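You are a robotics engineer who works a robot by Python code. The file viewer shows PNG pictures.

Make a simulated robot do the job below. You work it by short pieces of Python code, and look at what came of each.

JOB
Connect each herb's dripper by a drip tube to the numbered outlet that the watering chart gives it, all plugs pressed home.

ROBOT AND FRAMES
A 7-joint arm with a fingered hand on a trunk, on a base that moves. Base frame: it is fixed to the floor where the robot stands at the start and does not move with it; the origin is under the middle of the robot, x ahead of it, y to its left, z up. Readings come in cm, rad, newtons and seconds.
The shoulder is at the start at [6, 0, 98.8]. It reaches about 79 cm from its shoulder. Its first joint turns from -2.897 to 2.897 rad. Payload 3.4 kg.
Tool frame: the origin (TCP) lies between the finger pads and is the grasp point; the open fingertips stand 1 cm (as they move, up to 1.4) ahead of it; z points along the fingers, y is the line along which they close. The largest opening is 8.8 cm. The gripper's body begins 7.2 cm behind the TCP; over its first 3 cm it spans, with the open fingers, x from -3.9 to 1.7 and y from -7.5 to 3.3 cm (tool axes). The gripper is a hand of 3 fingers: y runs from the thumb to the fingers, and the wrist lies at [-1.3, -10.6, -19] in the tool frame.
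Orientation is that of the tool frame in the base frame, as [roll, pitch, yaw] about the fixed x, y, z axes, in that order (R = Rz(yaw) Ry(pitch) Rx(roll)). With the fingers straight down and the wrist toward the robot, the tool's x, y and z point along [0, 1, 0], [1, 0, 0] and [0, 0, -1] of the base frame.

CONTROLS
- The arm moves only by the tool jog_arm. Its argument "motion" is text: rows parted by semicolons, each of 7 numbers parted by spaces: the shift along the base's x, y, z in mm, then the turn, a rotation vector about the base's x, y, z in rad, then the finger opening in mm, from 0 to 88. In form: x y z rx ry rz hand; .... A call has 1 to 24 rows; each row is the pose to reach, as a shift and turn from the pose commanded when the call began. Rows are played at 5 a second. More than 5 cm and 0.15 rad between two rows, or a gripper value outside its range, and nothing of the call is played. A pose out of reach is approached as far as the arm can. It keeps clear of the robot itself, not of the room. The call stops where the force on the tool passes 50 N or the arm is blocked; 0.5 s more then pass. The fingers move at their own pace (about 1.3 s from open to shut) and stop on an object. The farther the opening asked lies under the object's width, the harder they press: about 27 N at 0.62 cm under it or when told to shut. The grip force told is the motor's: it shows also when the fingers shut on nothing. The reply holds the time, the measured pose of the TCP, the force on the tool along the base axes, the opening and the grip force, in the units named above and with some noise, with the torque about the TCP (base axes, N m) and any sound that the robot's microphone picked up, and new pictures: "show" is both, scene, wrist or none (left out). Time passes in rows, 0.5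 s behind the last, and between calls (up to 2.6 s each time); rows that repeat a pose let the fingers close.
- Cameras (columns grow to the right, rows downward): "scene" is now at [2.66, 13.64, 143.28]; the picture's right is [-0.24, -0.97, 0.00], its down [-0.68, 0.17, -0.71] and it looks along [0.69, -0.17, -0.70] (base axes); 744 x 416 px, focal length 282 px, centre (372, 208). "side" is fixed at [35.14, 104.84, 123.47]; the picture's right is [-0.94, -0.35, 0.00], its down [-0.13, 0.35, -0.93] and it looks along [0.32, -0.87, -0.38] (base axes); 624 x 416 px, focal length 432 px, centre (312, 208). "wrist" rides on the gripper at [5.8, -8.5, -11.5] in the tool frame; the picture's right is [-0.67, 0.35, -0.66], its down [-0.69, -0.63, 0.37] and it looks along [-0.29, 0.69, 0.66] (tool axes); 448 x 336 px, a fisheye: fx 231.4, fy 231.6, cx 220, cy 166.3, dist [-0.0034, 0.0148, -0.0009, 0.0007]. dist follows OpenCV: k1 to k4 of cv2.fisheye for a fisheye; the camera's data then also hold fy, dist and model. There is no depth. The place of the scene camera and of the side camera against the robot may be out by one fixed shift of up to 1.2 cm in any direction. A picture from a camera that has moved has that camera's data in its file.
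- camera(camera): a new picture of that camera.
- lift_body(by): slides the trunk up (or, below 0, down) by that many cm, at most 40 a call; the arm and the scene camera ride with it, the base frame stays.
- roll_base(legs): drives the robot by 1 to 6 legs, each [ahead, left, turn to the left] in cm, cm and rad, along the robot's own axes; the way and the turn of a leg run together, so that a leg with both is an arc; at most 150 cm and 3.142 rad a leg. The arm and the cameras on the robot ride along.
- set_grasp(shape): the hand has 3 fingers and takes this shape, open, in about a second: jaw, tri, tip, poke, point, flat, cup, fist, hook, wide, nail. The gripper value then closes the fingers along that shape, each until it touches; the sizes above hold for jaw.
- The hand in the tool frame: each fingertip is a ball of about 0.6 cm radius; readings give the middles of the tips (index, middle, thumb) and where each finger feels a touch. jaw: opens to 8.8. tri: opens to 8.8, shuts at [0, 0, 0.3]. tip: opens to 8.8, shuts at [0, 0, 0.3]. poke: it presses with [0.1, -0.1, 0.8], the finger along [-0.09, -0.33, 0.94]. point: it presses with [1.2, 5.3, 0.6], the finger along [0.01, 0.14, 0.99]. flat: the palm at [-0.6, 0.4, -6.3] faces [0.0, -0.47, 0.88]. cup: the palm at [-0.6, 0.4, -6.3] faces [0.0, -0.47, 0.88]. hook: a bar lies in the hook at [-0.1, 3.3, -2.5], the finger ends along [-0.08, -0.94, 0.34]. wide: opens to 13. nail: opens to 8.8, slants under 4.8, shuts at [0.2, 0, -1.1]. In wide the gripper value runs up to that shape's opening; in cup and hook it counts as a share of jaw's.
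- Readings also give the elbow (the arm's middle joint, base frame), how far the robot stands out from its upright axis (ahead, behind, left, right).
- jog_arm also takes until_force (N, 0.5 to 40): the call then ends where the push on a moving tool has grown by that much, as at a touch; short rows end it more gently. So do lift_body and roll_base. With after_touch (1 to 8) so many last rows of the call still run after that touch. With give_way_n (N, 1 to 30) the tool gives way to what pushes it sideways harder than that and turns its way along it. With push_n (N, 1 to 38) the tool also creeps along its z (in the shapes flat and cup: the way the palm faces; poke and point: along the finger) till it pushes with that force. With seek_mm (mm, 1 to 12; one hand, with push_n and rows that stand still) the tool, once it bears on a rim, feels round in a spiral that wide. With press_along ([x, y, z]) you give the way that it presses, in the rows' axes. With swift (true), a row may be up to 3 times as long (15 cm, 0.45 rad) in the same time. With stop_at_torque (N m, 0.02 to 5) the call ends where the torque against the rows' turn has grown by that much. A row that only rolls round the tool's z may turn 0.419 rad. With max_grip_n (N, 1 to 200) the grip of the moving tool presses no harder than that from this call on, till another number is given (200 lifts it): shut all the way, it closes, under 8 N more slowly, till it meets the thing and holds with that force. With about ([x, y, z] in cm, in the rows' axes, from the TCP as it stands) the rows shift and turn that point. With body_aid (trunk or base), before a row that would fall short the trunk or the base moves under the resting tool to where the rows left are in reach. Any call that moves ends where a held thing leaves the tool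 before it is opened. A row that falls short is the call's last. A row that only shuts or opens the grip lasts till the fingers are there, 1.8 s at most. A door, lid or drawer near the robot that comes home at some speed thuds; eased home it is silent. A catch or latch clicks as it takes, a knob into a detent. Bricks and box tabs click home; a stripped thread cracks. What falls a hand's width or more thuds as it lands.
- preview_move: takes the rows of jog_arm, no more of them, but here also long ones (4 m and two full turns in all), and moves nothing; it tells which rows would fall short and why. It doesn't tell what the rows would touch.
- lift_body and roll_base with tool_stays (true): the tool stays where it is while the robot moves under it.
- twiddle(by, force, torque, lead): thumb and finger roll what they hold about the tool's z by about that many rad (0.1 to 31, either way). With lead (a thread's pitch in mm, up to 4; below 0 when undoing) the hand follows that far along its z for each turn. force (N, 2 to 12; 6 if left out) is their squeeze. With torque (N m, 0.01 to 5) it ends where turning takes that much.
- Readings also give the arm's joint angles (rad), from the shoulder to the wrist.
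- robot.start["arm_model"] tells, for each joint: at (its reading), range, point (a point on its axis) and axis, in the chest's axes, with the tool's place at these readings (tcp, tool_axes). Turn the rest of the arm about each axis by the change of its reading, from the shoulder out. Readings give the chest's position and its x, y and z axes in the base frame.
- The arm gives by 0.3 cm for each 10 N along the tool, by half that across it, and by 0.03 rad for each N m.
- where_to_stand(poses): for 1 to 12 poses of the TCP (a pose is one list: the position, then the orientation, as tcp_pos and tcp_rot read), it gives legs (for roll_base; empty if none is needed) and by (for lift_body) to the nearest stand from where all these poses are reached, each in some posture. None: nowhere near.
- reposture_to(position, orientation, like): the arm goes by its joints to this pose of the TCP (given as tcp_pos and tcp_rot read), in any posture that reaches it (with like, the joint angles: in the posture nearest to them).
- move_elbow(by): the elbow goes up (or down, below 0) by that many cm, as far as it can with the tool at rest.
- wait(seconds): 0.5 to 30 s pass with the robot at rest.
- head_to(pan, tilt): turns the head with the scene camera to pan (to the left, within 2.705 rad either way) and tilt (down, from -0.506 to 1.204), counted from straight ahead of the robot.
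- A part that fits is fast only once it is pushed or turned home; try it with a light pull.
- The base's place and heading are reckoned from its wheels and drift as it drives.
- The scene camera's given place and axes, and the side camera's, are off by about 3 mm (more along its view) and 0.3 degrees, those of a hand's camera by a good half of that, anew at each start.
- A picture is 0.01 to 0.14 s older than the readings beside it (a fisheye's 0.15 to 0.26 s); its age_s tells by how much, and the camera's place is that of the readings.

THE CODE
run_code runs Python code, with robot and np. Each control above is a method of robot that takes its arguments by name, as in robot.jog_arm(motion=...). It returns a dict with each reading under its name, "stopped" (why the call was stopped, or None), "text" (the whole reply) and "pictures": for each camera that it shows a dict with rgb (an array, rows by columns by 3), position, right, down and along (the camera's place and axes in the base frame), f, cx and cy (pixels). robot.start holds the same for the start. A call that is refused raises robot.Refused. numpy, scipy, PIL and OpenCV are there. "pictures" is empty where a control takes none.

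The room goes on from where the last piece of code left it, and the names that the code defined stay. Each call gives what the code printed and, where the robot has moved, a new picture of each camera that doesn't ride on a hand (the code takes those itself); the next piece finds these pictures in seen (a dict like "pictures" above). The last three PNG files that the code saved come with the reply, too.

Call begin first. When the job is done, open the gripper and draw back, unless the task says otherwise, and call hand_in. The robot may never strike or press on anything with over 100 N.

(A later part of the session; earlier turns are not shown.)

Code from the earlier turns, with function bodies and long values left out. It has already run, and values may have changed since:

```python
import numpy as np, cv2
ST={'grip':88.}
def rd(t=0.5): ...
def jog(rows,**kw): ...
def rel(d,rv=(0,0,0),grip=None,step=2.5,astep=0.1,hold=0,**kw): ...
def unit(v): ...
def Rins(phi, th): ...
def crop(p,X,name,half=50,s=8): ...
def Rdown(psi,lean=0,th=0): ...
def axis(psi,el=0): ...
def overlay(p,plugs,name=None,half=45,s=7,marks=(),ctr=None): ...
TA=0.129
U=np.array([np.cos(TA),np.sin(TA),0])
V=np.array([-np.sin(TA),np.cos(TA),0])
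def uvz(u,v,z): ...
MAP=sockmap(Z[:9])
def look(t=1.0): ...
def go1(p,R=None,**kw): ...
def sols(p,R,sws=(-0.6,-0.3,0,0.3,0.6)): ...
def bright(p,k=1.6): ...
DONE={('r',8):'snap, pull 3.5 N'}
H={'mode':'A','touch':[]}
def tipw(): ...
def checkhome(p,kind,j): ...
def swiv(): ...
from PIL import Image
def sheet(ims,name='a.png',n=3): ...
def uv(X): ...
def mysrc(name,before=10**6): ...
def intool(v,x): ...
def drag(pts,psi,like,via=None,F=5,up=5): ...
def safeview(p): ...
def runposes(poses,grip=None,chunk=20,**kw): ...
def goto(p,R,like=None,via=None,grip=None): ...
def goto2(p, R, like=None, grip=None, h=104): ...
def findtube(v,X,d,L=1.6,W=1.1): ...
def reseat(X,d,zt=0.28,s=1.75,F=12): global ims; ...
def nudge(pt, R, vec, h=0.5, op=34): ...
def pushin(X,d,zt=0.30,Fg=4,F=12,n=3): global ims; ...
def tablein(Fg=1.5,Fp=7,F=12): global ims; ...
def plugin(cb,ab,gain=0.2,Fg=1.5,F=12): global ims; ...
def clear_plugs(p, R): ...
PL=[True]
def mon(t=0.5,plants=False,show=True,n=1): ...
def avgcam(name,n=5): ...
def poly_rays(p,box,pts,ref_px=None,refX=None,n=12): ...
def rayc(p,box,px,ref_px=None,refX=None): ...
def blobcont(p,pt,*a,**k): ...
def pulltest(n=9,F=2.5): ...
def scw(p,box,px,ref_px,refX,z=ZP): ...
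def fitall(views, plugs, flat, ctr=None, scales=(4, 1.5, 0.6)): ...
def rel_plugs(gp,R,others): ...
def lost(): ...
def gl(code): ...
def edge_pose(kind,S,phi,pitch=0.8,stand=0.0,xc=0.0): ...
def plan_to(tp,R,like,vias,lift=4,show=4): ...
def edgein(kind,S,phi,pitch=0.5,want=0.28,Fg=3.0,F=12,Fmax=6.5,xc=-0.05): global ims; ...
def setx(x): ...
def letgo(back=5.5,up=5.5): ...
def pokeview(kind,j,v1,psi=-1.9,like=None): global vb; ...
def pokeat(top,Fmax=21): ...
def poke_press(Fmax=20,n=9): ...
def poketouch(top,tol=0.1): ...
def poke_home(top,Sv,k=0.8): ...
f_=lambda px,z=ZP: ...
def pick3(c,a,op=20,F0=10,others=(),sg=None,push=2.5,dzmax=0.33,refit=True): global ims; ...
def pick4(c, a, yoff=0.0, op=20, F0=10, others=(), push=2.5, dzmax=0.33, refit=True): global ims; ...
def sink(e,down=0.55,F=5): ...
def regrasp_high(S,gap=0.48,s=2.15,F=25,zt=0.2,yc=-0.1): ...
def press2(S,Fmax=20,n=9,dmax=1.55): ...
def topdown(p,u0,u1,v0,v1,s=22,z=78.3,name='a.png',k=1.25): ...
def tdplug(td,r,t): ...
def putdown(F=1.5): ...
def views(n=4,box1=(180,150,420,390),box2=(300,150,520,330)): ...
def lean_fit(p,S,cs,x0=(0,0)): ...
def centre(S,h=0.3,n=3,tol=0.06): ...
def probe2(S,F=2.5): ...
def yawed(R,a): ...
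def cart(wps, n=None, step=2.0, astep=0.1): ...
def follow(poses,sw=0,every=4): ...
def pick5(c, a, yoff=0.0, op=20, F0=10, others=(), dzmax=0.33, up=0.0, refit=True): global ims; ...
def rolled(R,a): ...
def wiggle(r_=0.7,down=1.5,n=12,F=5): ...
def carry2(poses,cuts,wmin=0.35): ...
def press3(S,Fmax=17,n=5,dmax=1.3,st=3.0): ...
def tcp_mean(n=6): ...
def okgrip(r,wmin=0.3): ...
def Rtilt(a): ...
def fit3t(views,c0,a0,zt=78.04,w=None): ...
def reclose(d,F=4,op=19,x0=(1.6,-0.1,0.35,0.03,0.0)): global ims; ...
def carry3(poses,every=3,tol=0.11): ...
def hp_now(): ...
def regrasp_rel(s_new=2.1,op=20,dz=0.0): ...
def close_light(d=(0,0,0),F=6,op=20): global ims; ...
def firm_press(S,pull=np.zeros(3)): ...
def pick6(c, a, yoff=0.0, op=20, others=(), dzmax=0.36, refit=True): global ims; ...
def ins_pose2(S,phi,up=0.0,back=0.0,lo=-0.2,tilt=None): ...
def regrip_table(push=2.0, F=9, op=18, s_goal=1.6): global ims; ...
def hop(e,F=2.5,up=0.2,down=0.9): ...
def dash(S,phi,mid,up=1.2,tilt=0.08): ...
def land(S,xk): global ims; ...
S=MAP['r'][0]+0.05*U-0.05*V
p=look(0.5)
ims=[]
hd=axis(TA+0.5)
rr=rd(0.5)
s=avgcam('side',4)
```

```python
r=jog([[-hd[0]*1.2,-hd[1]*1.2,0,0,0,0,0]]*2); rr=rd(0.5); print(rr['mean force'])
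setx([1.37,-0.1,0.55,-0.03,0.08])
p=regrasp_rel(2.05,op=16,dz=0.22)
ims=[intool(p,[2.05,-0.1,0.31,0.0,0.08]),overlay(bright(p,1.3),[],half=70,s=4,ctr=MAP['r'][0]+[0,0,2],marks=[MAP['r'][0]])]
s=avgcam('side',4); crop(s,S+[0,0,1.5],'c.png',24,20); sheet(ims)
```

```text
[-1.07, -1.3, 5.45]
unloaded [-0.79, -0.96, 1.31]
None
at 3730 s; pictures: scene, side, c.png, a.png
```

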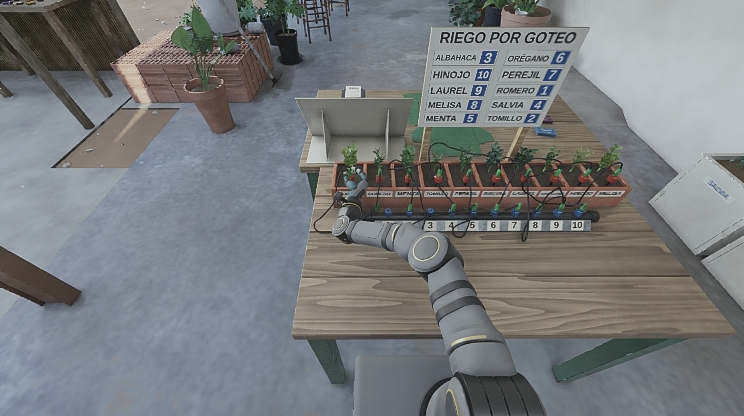

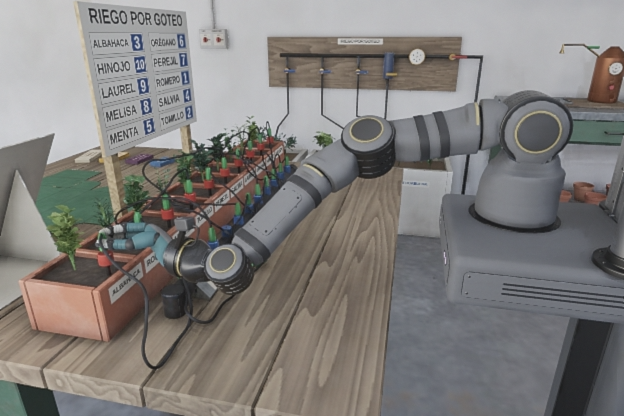

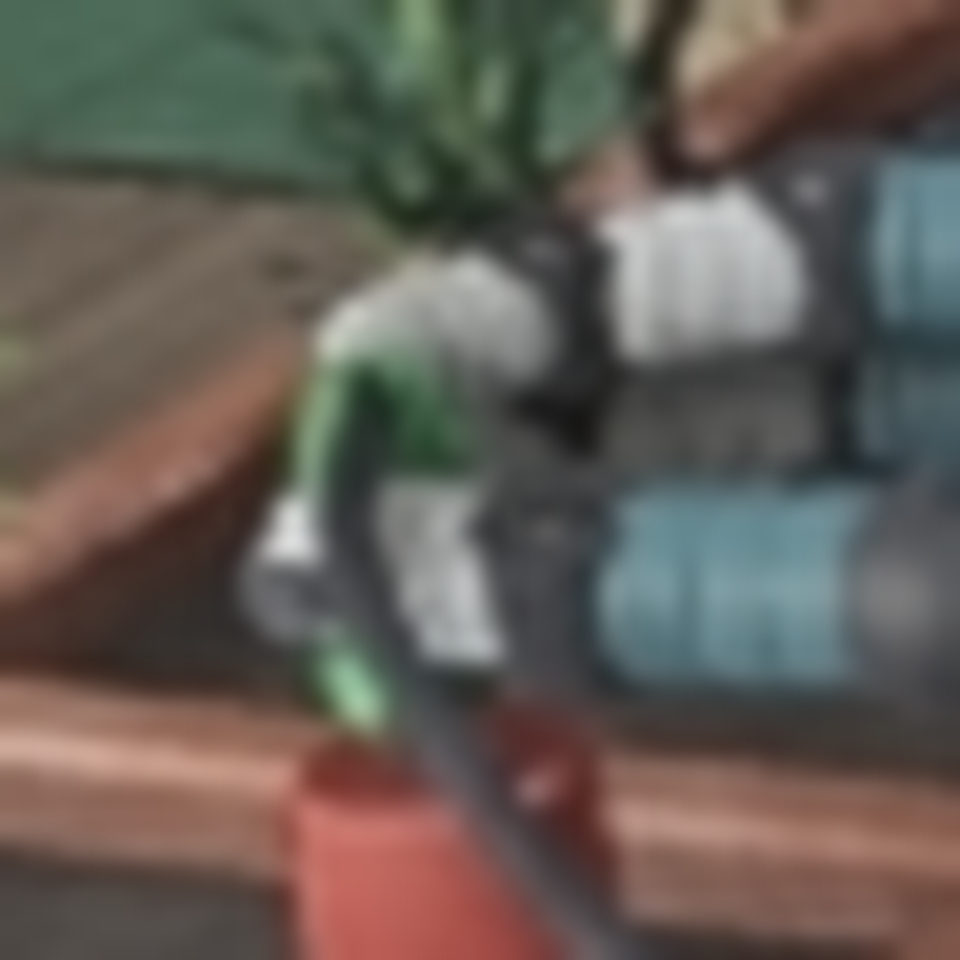

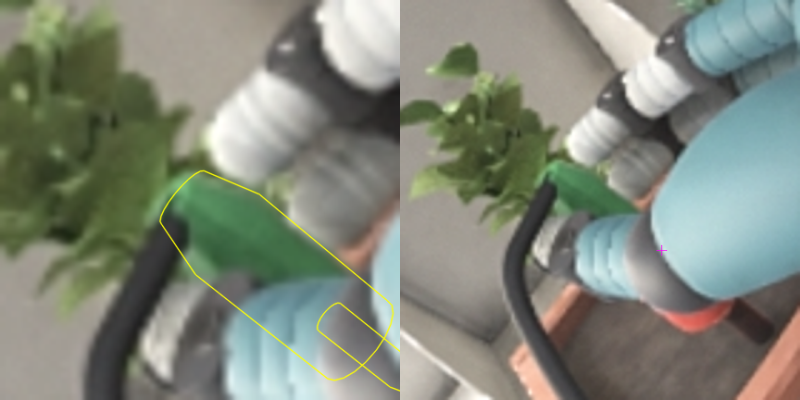

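```python
p=close_light((0.03,0.0,0.03),F=6,op=16)
ims.append(intool(p,[2.05,-0.1,0.31,0.0,0.08])); print('axis',uv(ST['R']@H['a']),uv(tipw()-S),uv(ST['p']+ST['R']@[0,H['x'][1],H['x'][2]]-MAP['r'][0]))
s=avgcam('side',4); crop(s,S+[0,0,1.5],'c.png',24,20); sheet(ims)
```

```text
t 3733 w 0.12 g 5.8 x [ 2.05 -0.09  0.42 -0.03  0.13 -0.03] tip [-3.11 -0.    0.03] (0.19, 40, np.float64(-0.09), np.float64(-0.05)) 
0.12 5.8 [[0.38, 0.47, 0.35], [-0.94, 0.61, 0.39], [-0.06, -0.64, 0.44]] [0.46, -0.55, 0.37]
axis [-0.02 -0.05 -1.  ] [ 0.01  0.14 -0.63] [0.13 0.24 2.5 ]
at 3733 s; pictures: scene, side, c.png, a.png
```

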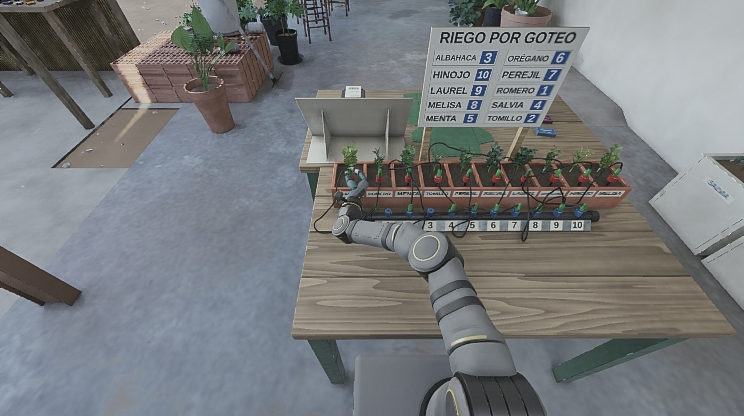

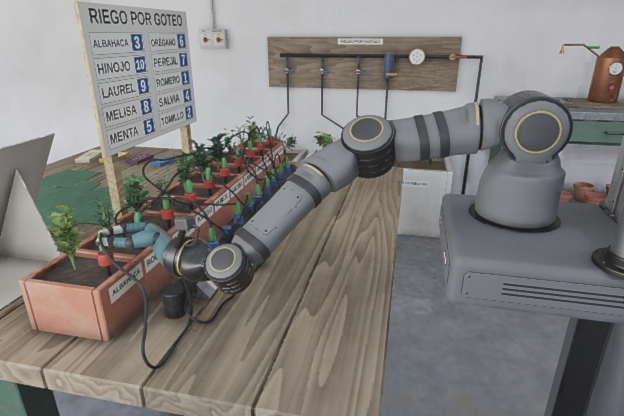

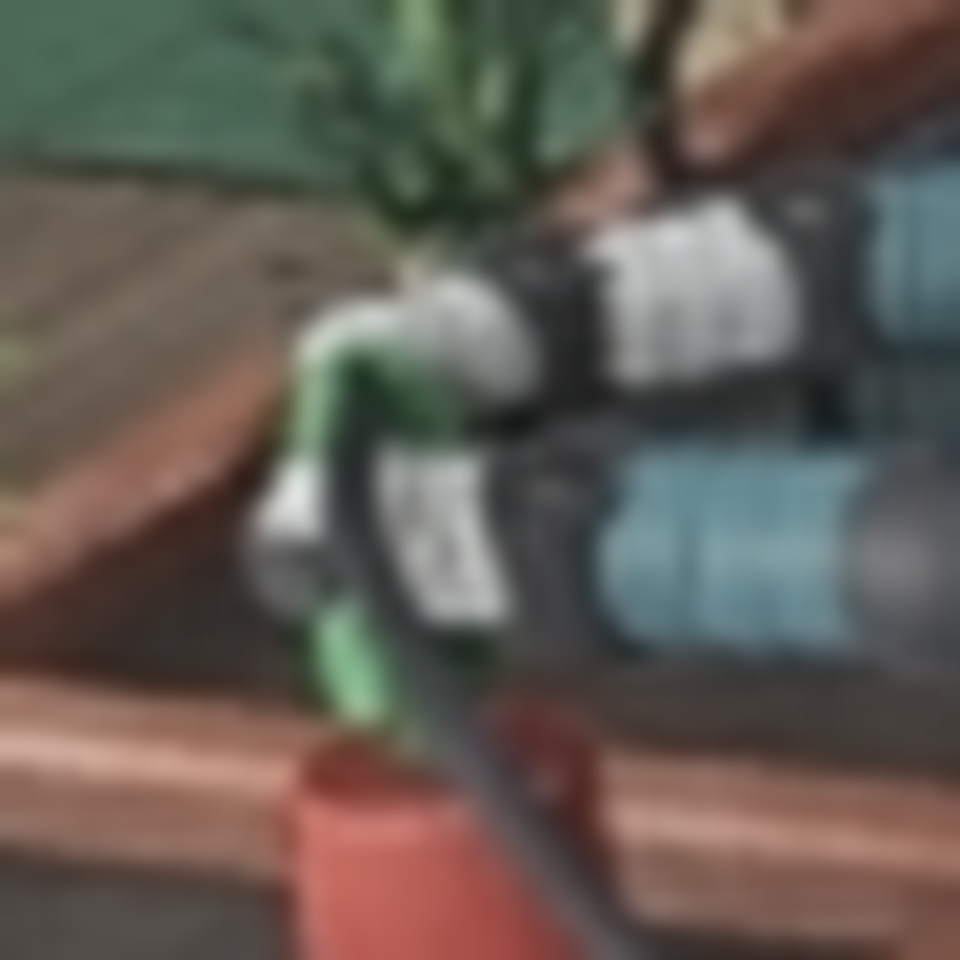

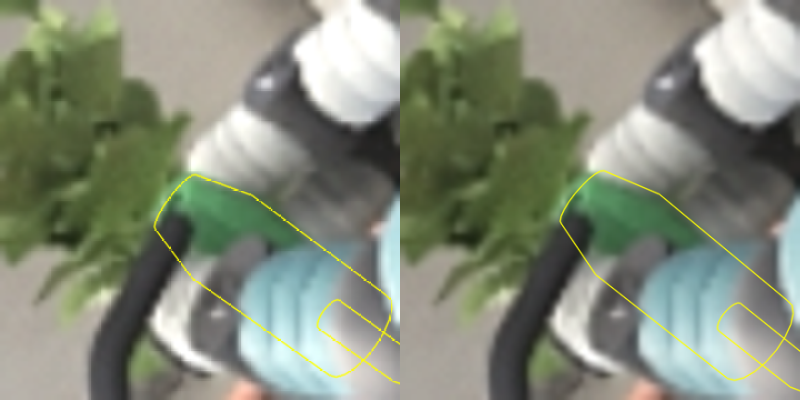

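```python
print(np.array(ST['r']['fingertips']))
jog([[0,0,0,0,0,0,16]]*3)
p=close_light((-0.03,0.0,0.13),F=6,op=16); print(np.array(ST['r']['fingertips']))
ims.append(intool(p,[2.05,-0.1,0.31,0.0,0.08])); print('axis',uv(ST['R']@H['a']),uv(tipw()-S),uv(ST['p']+ST['R']@[0,H['x'][1],H['x'][2]]-MAP['r'][0]))
s=avgcam('side',4); crop(s,S+[0,0,1.5],'c.png',24,20); sheet(ims)
```

```text
[[ 0.56  0.81  0.36]
 [-0.87  0.94  0.43]
 [-0.13 -1.16  0.34]]
t 3739 w 0.53 g 6.0 x [ 2.06 -0.14  0.28 -0.07  0.06 -0.06] tip [-3.12  0.09  0.09] (0.22, 50, np.float64(-0.15), np.float64(-0.16)) 
0.53 6.0 [[0.39, 0.37, 0.41], [-0.87, 0.6, 0.27], [-0.01, -0.69, 0.27]] [0.08, -0.08, 0.2]
[[ 0.66  0.86  0.39]
 [-0.88  1.03  0.31]
 [ 0.01 -1.09  0.35]]
axis [ 0.06 -0.05 -1.  ] [ 0.12  0.13 -0.66] [-0.01  0.25  2.47]
at 3739 s; pictures: scene, side, c.png, a.png
```

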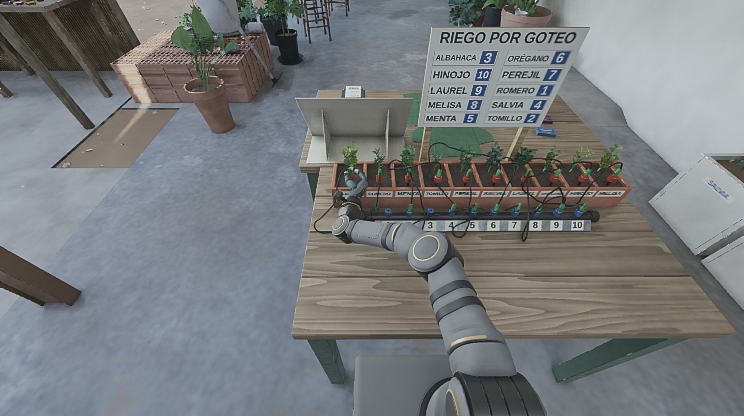

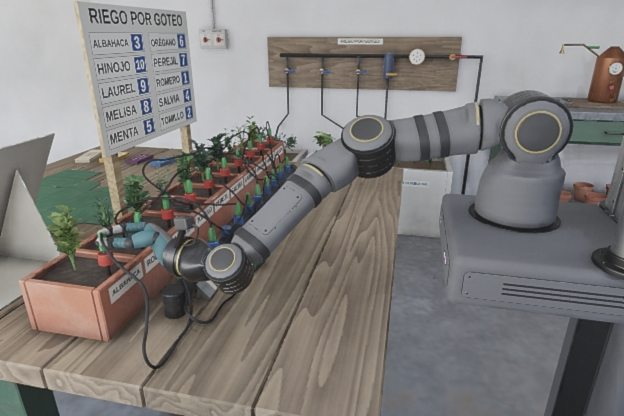

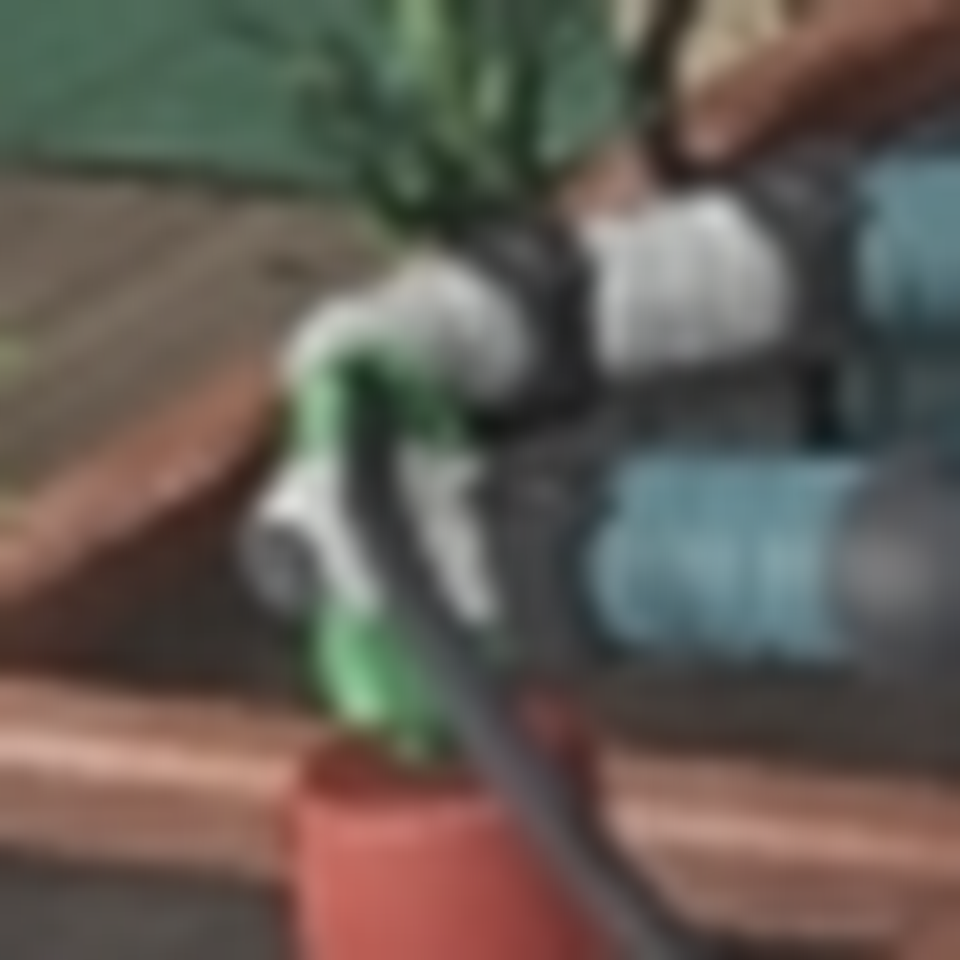

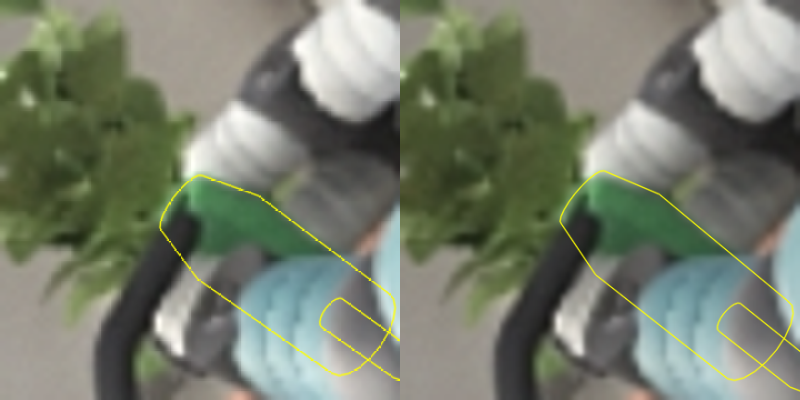

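```python
ims=[]
ok=firm_press(S,pull=-0.08*V)
s=avgcam('side',4); crop(s,S+[0,0,1.5],'c.png',24,20); p=look(0.5); sheet([intool(p,H['x'][:5])])
```

```text
0.4 21.8 [[0.51, 0.53, 0.51], [-0.88, 0.63, 0.32], [0.0, -0.57, 0.13]] [-0.05, 0.23, 1.02]
pulled [-0.33, 0.37, 4.82] [[0.5, 0.5, 0.35], [-0.91, 0.72, 0.3], [0.05, -0.58, 0.26]]
  press [0.19 0.49 7.05] depth 0.57 0.4 [[0.49, 0.51, 0.38], [-0.88, 0.61, 0.26], [0.03, -0.56, 0.21]]
  press [ 1.16 -0.98 10.39] depth 0.73 0.37 [[0.46, 0.5, 0.43], [-0.91, 0.56, 0.29], [0.14, -0.58, 0.22]]
   ** heard snap 3744.9
  press [0.36 0.03 8.36] depth 1.23 0.37 [[0.52, 0.51, 0.46], [-0.92, 0.58, 0.31], [0.09, -0.61, 0.3]]
snap True
at 3746 s; pictures: scene, side, c.png, a.png
```

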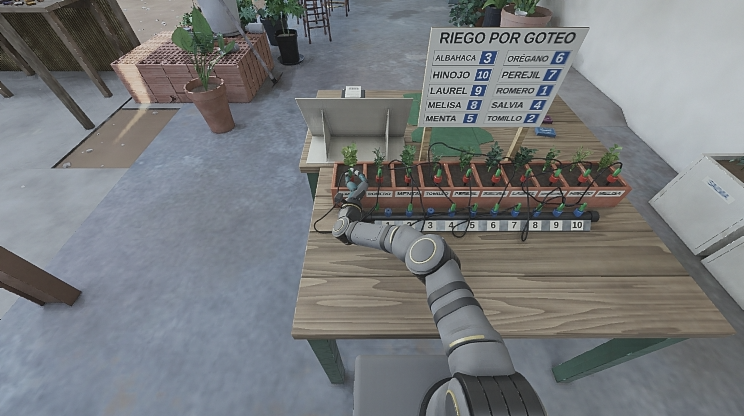

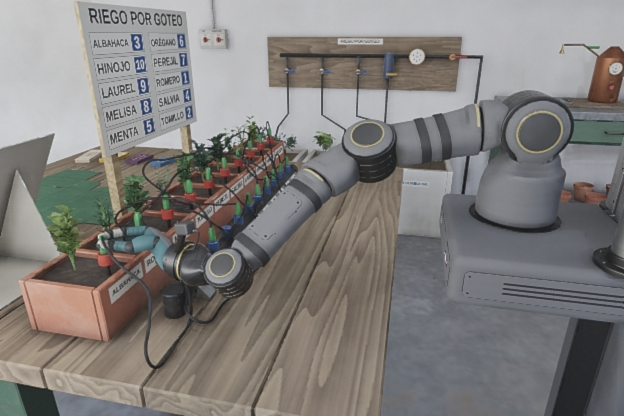

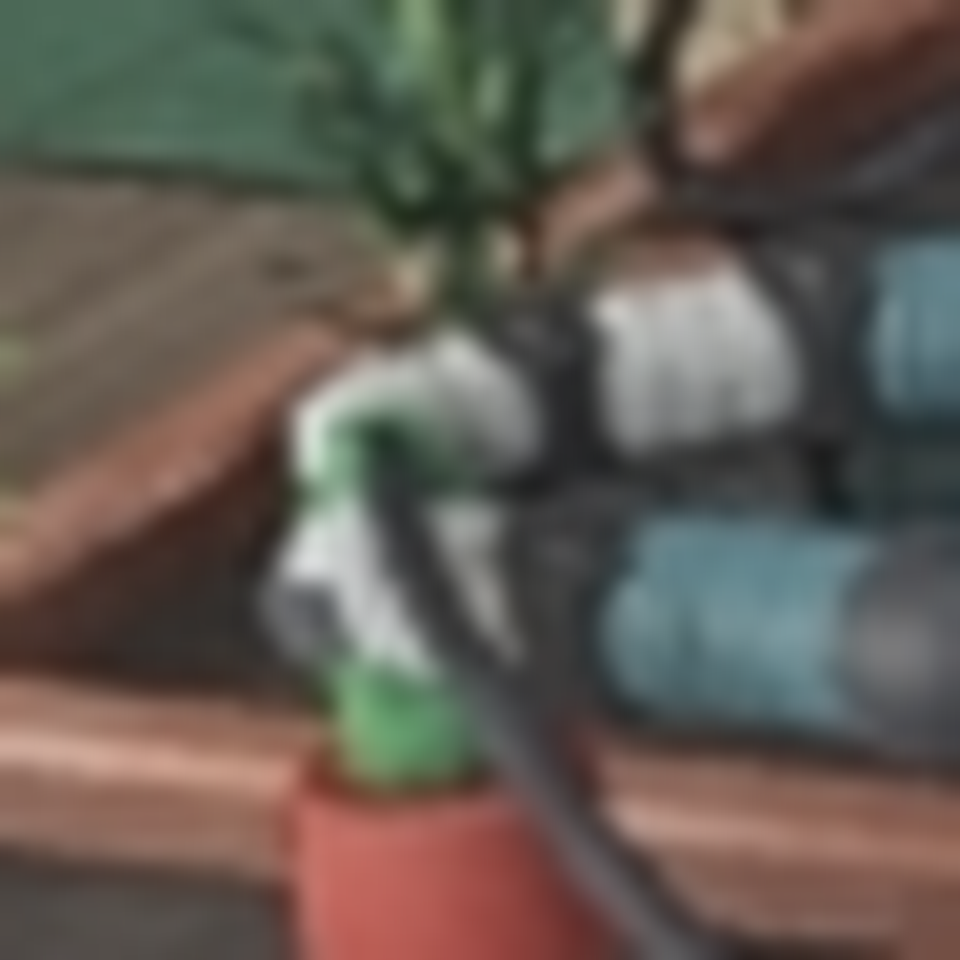

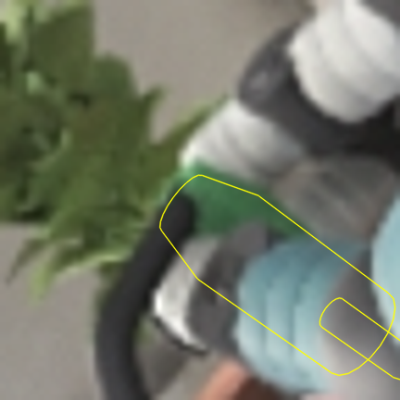

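```python
fz=max(0,ST['r']['mean force'][2]-2); jog([[0,0,fz*0.25,0,0,0,0],[0,0,fz*0.4,0,0,0,0]]); jog([[0,0,0,0,0,0,17]]*3)
hd=unit(ST['R'][:,2]*[1,1,0]); r=rel(-hd*3.5+[0,0,0.2],step=0.6,until_force=4); v=look(0.5); ims=[overlay(bright(v,1.3),[],half=80,s=4,ctr=MAP['r'][0]+[0,0,2])]; print(r['stopped'],ST['r']['mean force'])
s=avgcam('side',3); crop(s,S+[0,0,0],'c.png',50,10)
if not r['stopped']:
    rel([0,0,6]-hd*2.5,step=1.5); p=look(0.8); ims.append(checkhome(p,'r',0)); DONE[('r',0)]='snap'; PL[0]=False
sheet(ims)
```

```text
None [-0.26, 0.09, -0.22]
gap of r 0 = -0.11
at 3754 s; pictures: scene, side, c.png, a.png
```

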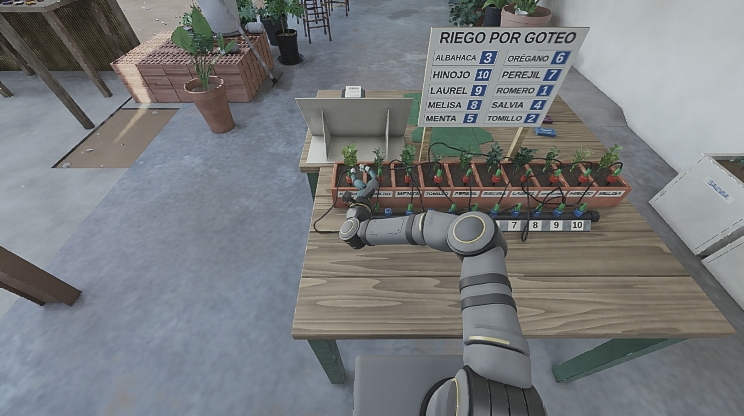

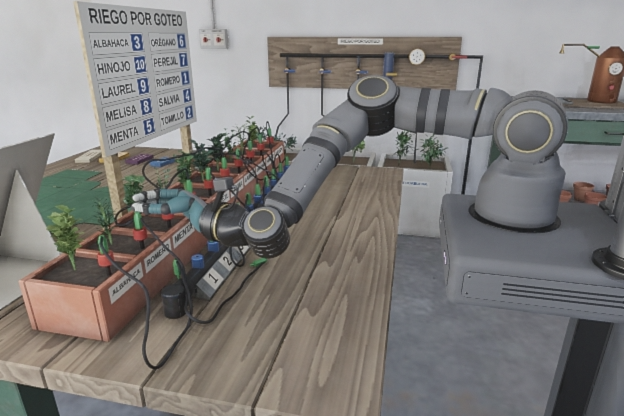

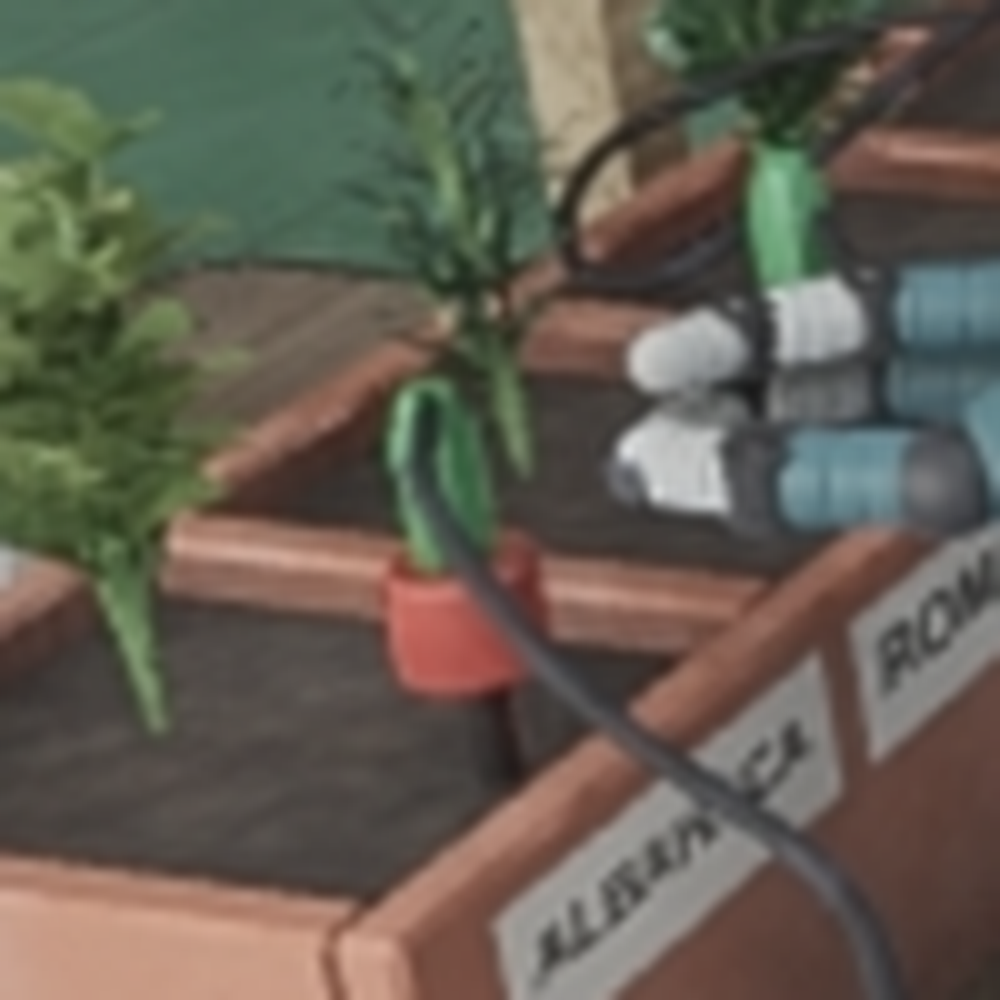

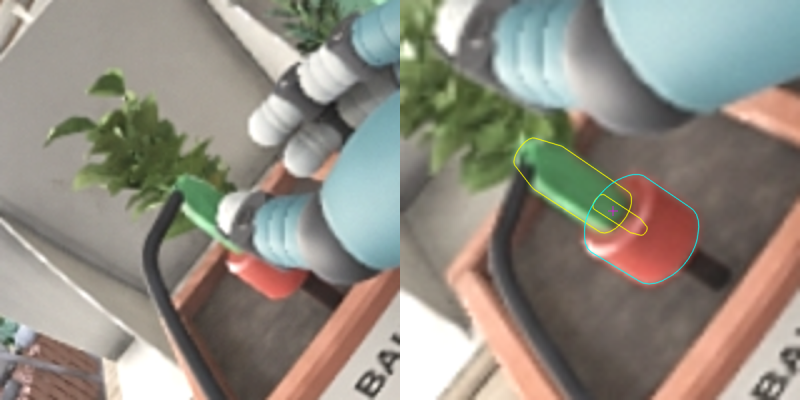

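```python
rel(-U*10+[0,0,3]); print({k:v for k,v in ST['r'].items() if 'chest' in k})
print(mysrc('wd'))
v1=goto2(uvz(74,37,98),Rdown(-1.9,0.2),like=(0,-0.4,0),grip=22); v1=look(0.8)
td=topdown(v1,66,98,18,62,s=22)
sc=avgcam('scene',5); crop(sc,uvz(80,38,80),'b.png',60,8)
s=avgcam('side',5); crop(s,uvz(83,42,82),'c.png',70,7)
```

```text
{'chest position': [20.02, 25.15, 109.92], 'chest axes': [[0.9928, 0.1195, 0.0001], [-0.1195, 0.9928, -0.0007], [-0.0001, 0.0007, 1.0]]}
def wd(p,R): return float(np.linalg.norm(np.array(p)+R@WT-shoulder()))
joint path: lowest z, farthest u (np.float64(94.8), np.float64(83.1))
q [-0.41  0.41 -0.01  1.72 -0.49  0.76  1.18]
at 3765 s; pictures: scene, side, a.png, b.png, c.png
```

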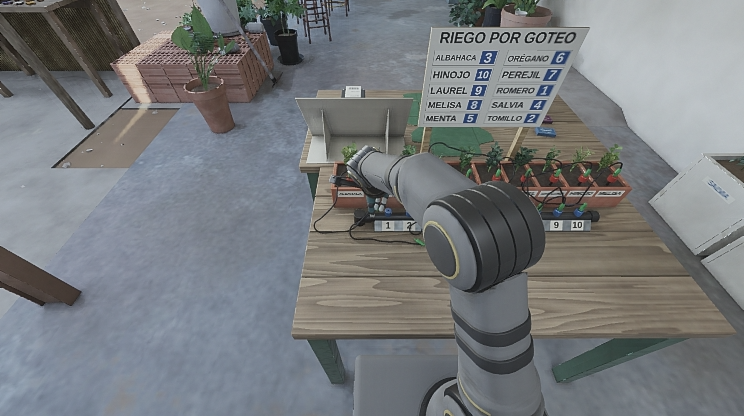

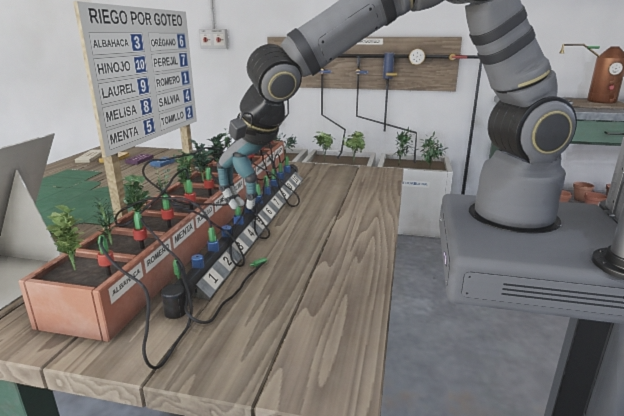

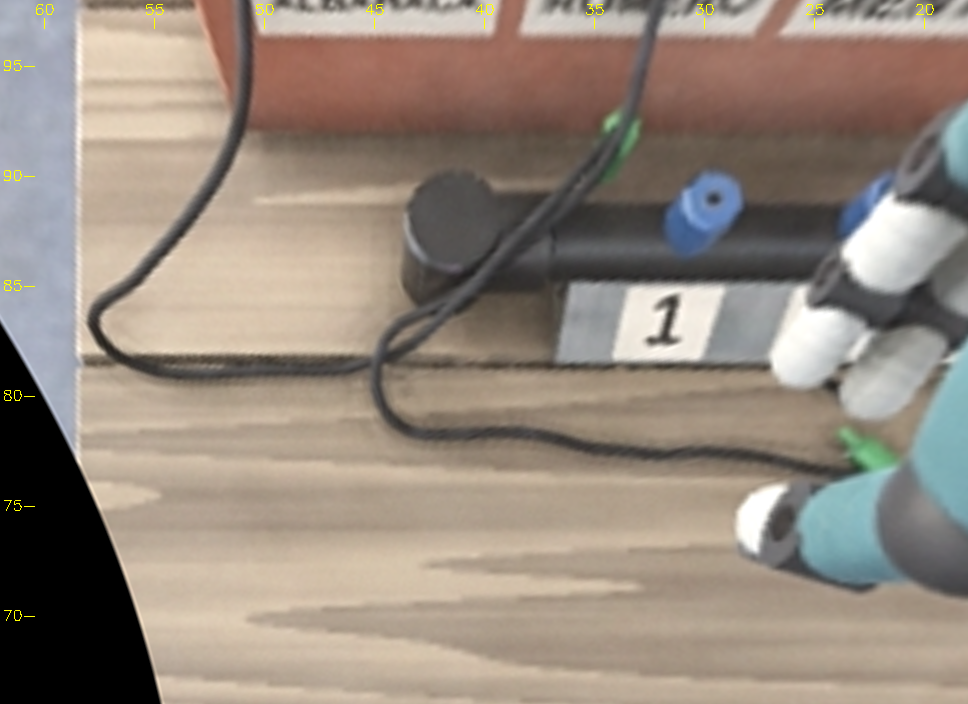

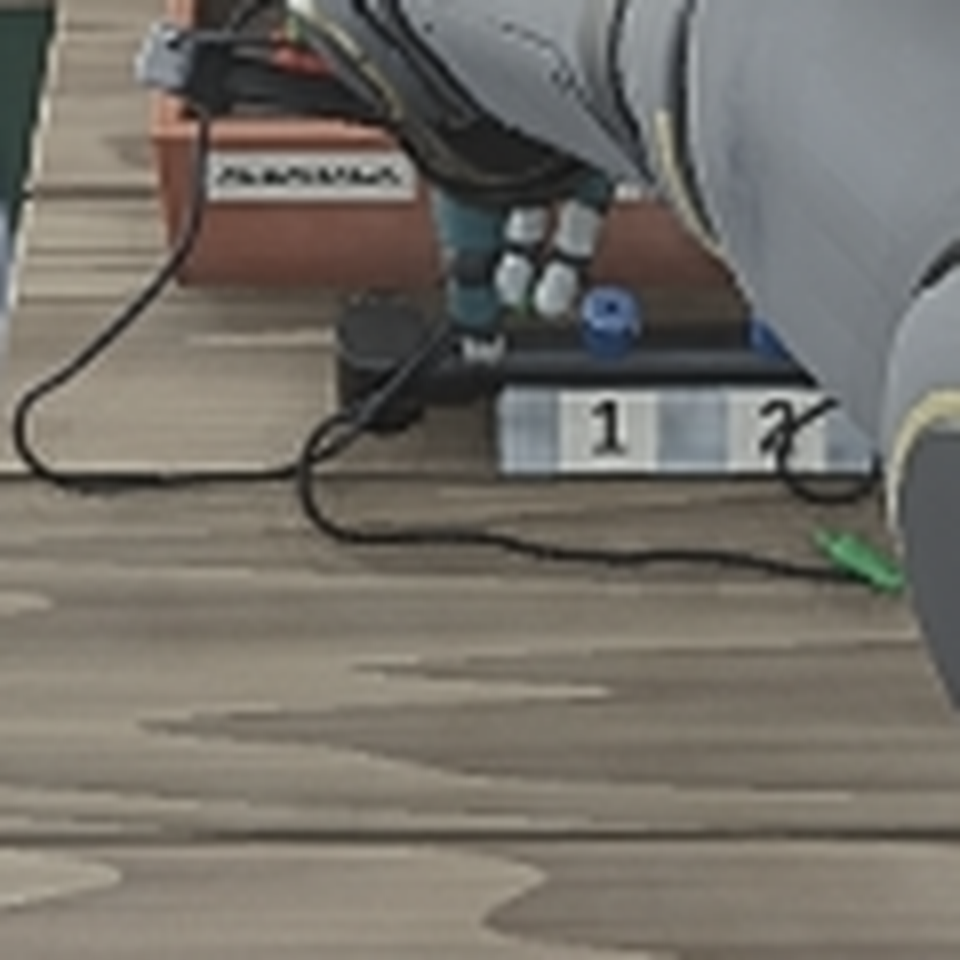

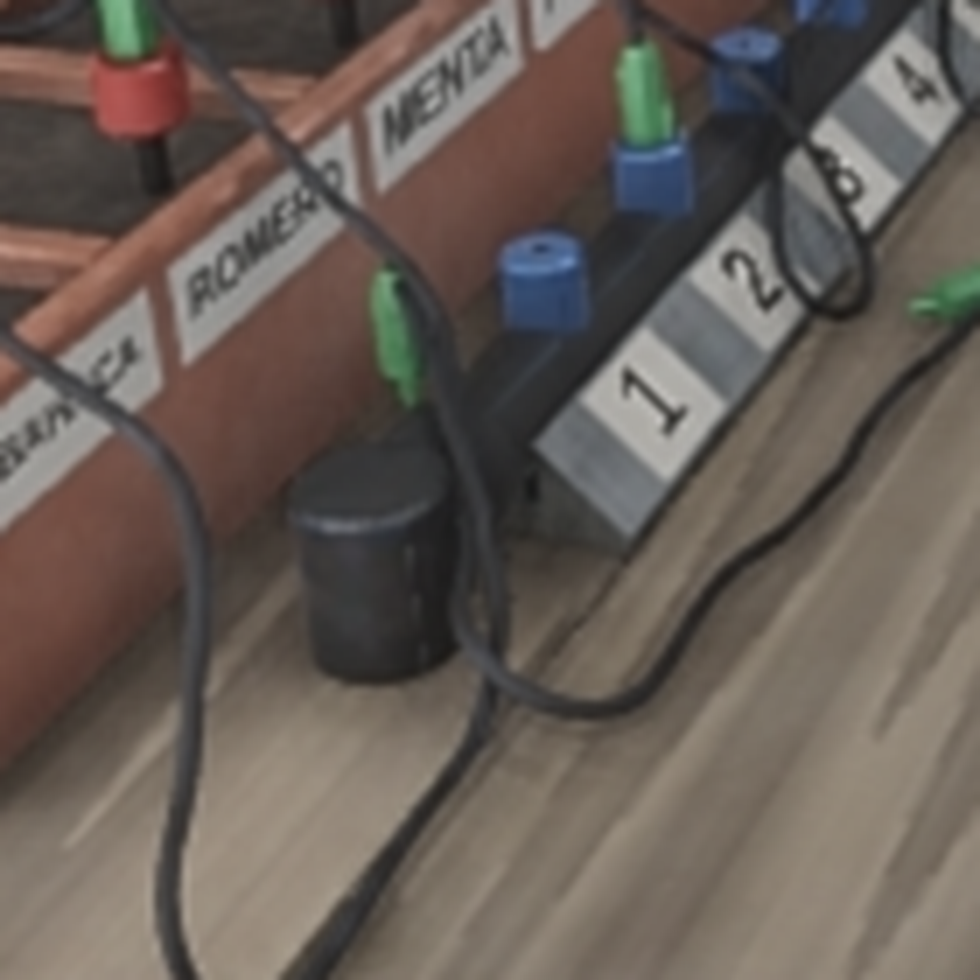

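```python
hH=TA+np.pi/2
ps_=cart([(uvz(81.5,52,86),hH,np.pi/2),(uvz(81.5,52,79.2),hH,np.pi/2),(uvz(57,51,79.2),hH,np.pi/2)],step=2.5)
for sw in (0,0.3):
    print(sw,[(s_[0],round(s_[2],2)) for s_ in sols(ps_[0][0],ps_[0][1],(sw,))])
    print(sw,[(s_[0],round(s_[2],2)) for s_ in sols(ps_[-1][0],ps_[-1][1],(sw,))])
follow(ps_,every=2); print(ST['q'])
```

```text
0 [(array([-0.6 ,  1.05,  0.  ,  1.22, -0.85,  0.46,  1.29]), np.float64(1.01)), (array([-0.6 ,  1.05,  0.  ,  1.22,  2.29, -0.46, -1.85]), np.float64(0.57))]
0 [(array([-1.01,  0.73, -0.  ,  2.12, -1.73,  0.54,  2.65]), np.float64(0.35)), (array([-1.01,  0.73, -0.  ,  2.12,  1.41, -0.54, -0.49]), np.float64(0.44))]
0.3 [(array([-0.39,  1.08,  0.34,  1.22, -1.24,  0.6 ,  1.44]), np.float64(0.98)), (array([-0.39,  1.08,  0.34,  1.22,  1.9 , -0.6 , -1.7 ]), np.float64(0.96))]
0.3 [(array([-0.61,  0.79,  0.4 ,  2.12, -1.84,  0.78,  2.57]), np.float64(0.43)), (array([-0.61,  0.79,  0.4 ,  2.12,  1.3 , -0.78, -0.57]), np.float64(0.44))]
0 [81.5  52.   83.73] [-0.6   1.05  0.    1.22 -0.85  0.46  1.29] m 1.01 jump 0.36 wd 50.8
2 [81.5 52.  79.2] [-0.6   1.17  0.    1.16 -0.95  0.43  1.4 ] m 0.89 jump 0.05 wd 51.6
4 [76.6 51.8 79.2] [-0.65  1.03 -0.    1.43 -1.24  0.39  1.76] m 1.03 jump 0.18 wd 47.7
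6 [71.7 51.6 79.2] [-0.72  0.93 -0.    1.65 -1.48  0.41  2.07] m 0.91 jump 0.15 wd 43.8
8 [66.8 51.4 79.2] [-0.8   0.85 -0.    1.84 -1.63  0.44  2.32] m 0.68 jump 0.12 wd 40.3
10 [61.9 51.2 79.2] [-0.89  0.78 -0.    1.99 -1.71  0.49  2.51] m 0.49 jump 0.09 wd 37.0
12 [57.  51.  79.2] [-1.01  0.73 -0.    2.12 -1.73  0.54  2.65] m 0.35 jump 0.07 wd 34.2
[-0.41  0.41 -0.01  1.72 -0.49  0.76  1.18]
at 3765 s; pictures: none, as the robot has not moved
```

```python
R=Rins(hH,np.pi/2)
go1(uvz(79,50,95),R,grip=44); go1(uvz(81.0,51.5,86),R,grip=44); v=look(0.6); print(ST['q'],swiv())
im=overlay(bright(v,1.2),[],half=130,s=3,ctr=uvz(82,51.5,80),marks=[uvz(83.9,52,78.5),uvz(83.9,50.6,78.5),uvz(78.1,51.5,78.5)]); Image.fromarray(im).save('a.png')
s=avgcam('side',3); crop(s,uvz(83,50,82),'c.png',70,7)
```

```text
[-0.63  0.98 -0.06  1.26 -0.74  0.46  1.21] -0.046725777287036675
at 3769 s; pictures: scene, side, a.png, c.png
```

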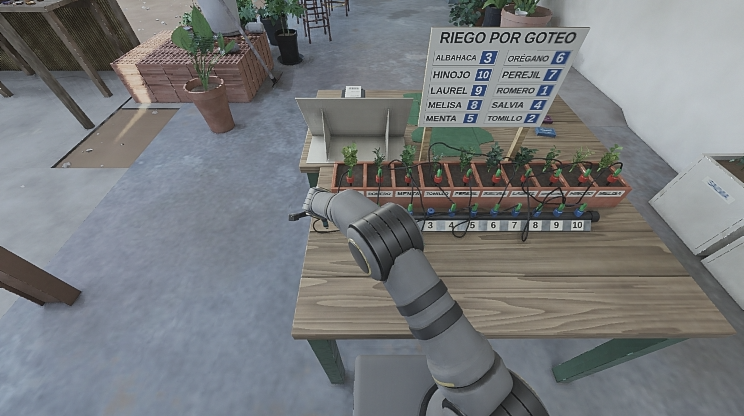

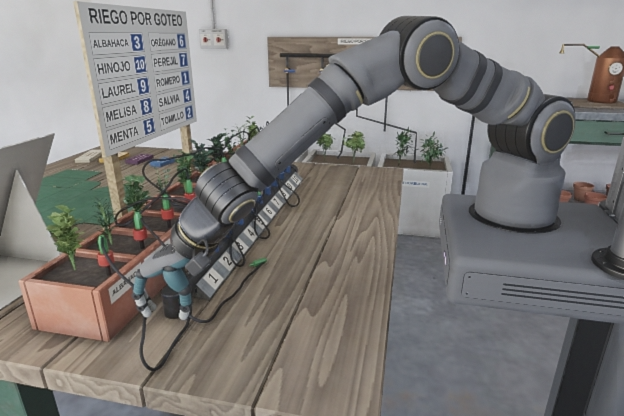

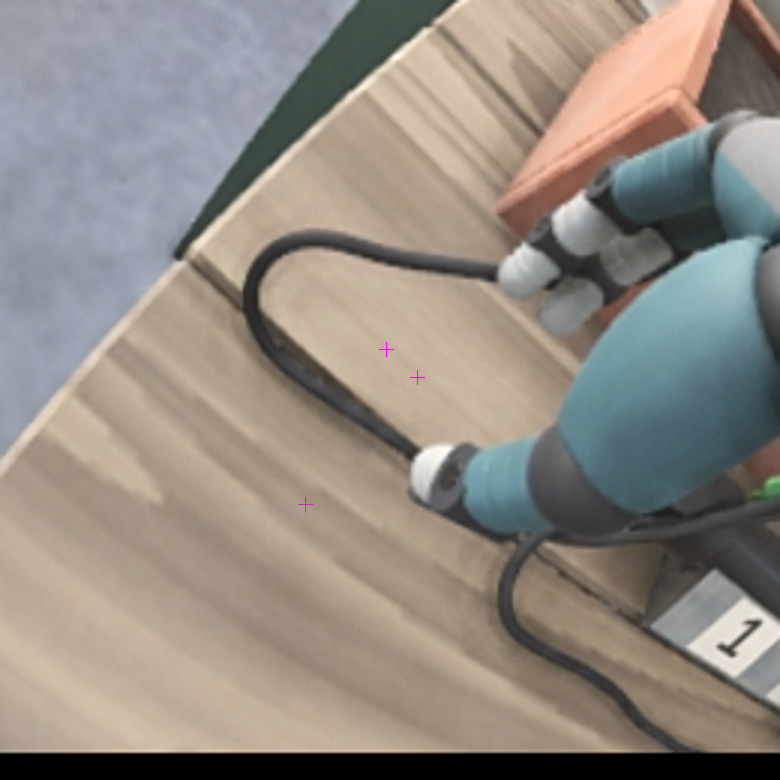

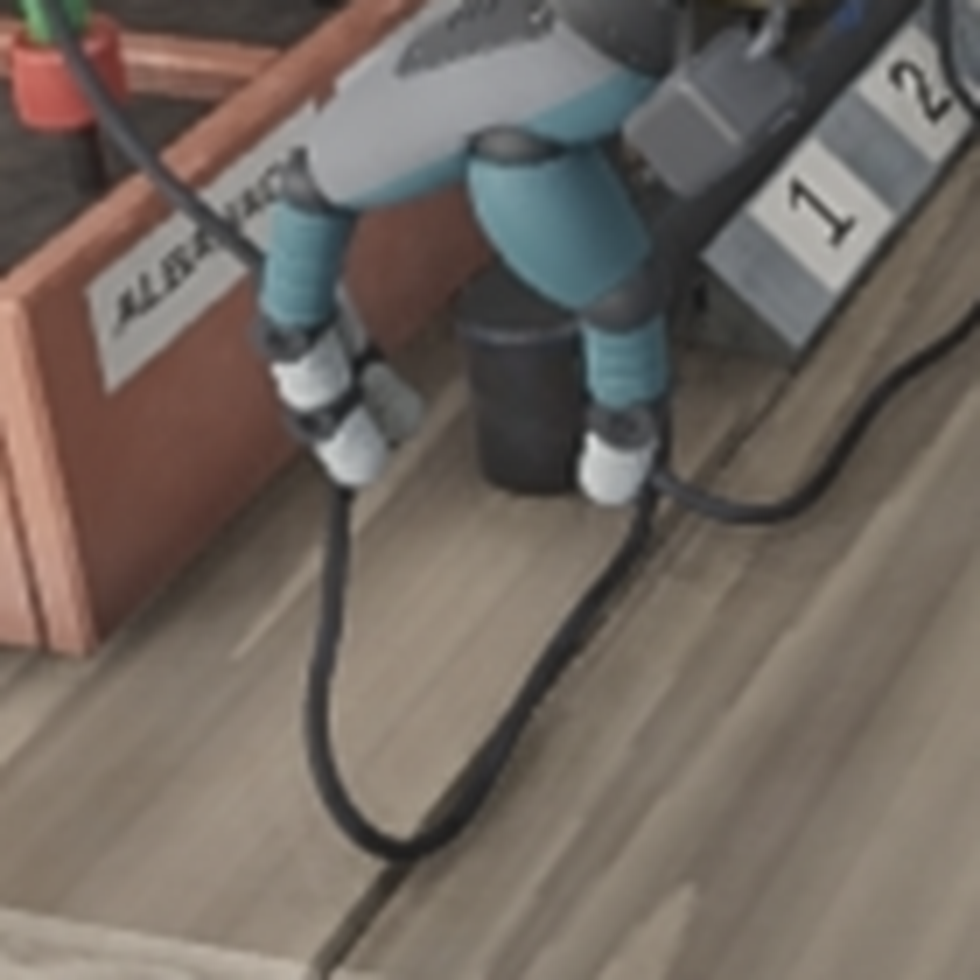

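```python
go1(uvz(80.6,51.5,84),R,grip=30); go1(uvz(80.6,51.5,80.2),R,grip=30,step=1.0); look(0.5)
r=jog([[0,0,-0.8*(i+1),0,0,0,30] for i in range(18)],until_force=1.5); v=look(0.5); print(r['stopped'] is not None,uv(ST['p']),r.get('touch'))
ims=[overlay(bright(v,1.2),[],half=100,s=3,ctr=ST['p'])]
jog([[0,0,1.5,0,0,0,24],[0,0,1.5,0,0,0,20]])
r=rel(-U*12,step=0.5,until_force=3); v=look(0.5); print(r['stopped'],uv(ST['p']),ST['r']['mean force'],ST['r'].get('touch'),ST['q'])
ims.append(overlay(bright(v,1.2),[],half=150,s=2,ctr=ST['p'])); sheet(ims)
s=avgcam('side',3); crop(s,uvz(79,47,82),'c.png',90,5)
```

```text
True [80.6  51.46 79.11] None
STOP stopped in row 13: the force on the tool changed by as much as was asked; the commanded pose now lies on the row's line, as far along as the tool got
stopped in row 13: the force on the tool changed by as much as was asked; the commanded pose now lies on the row's line, as far along as the tool got [69.05 51.34 79.32] [2.86, -0.73, 1.45] None [-1.21  0.98 -0.53  1.75 -0.76  0.12  1.71]
at 3785 s; pictures: scene, side, a.png, c.png
```

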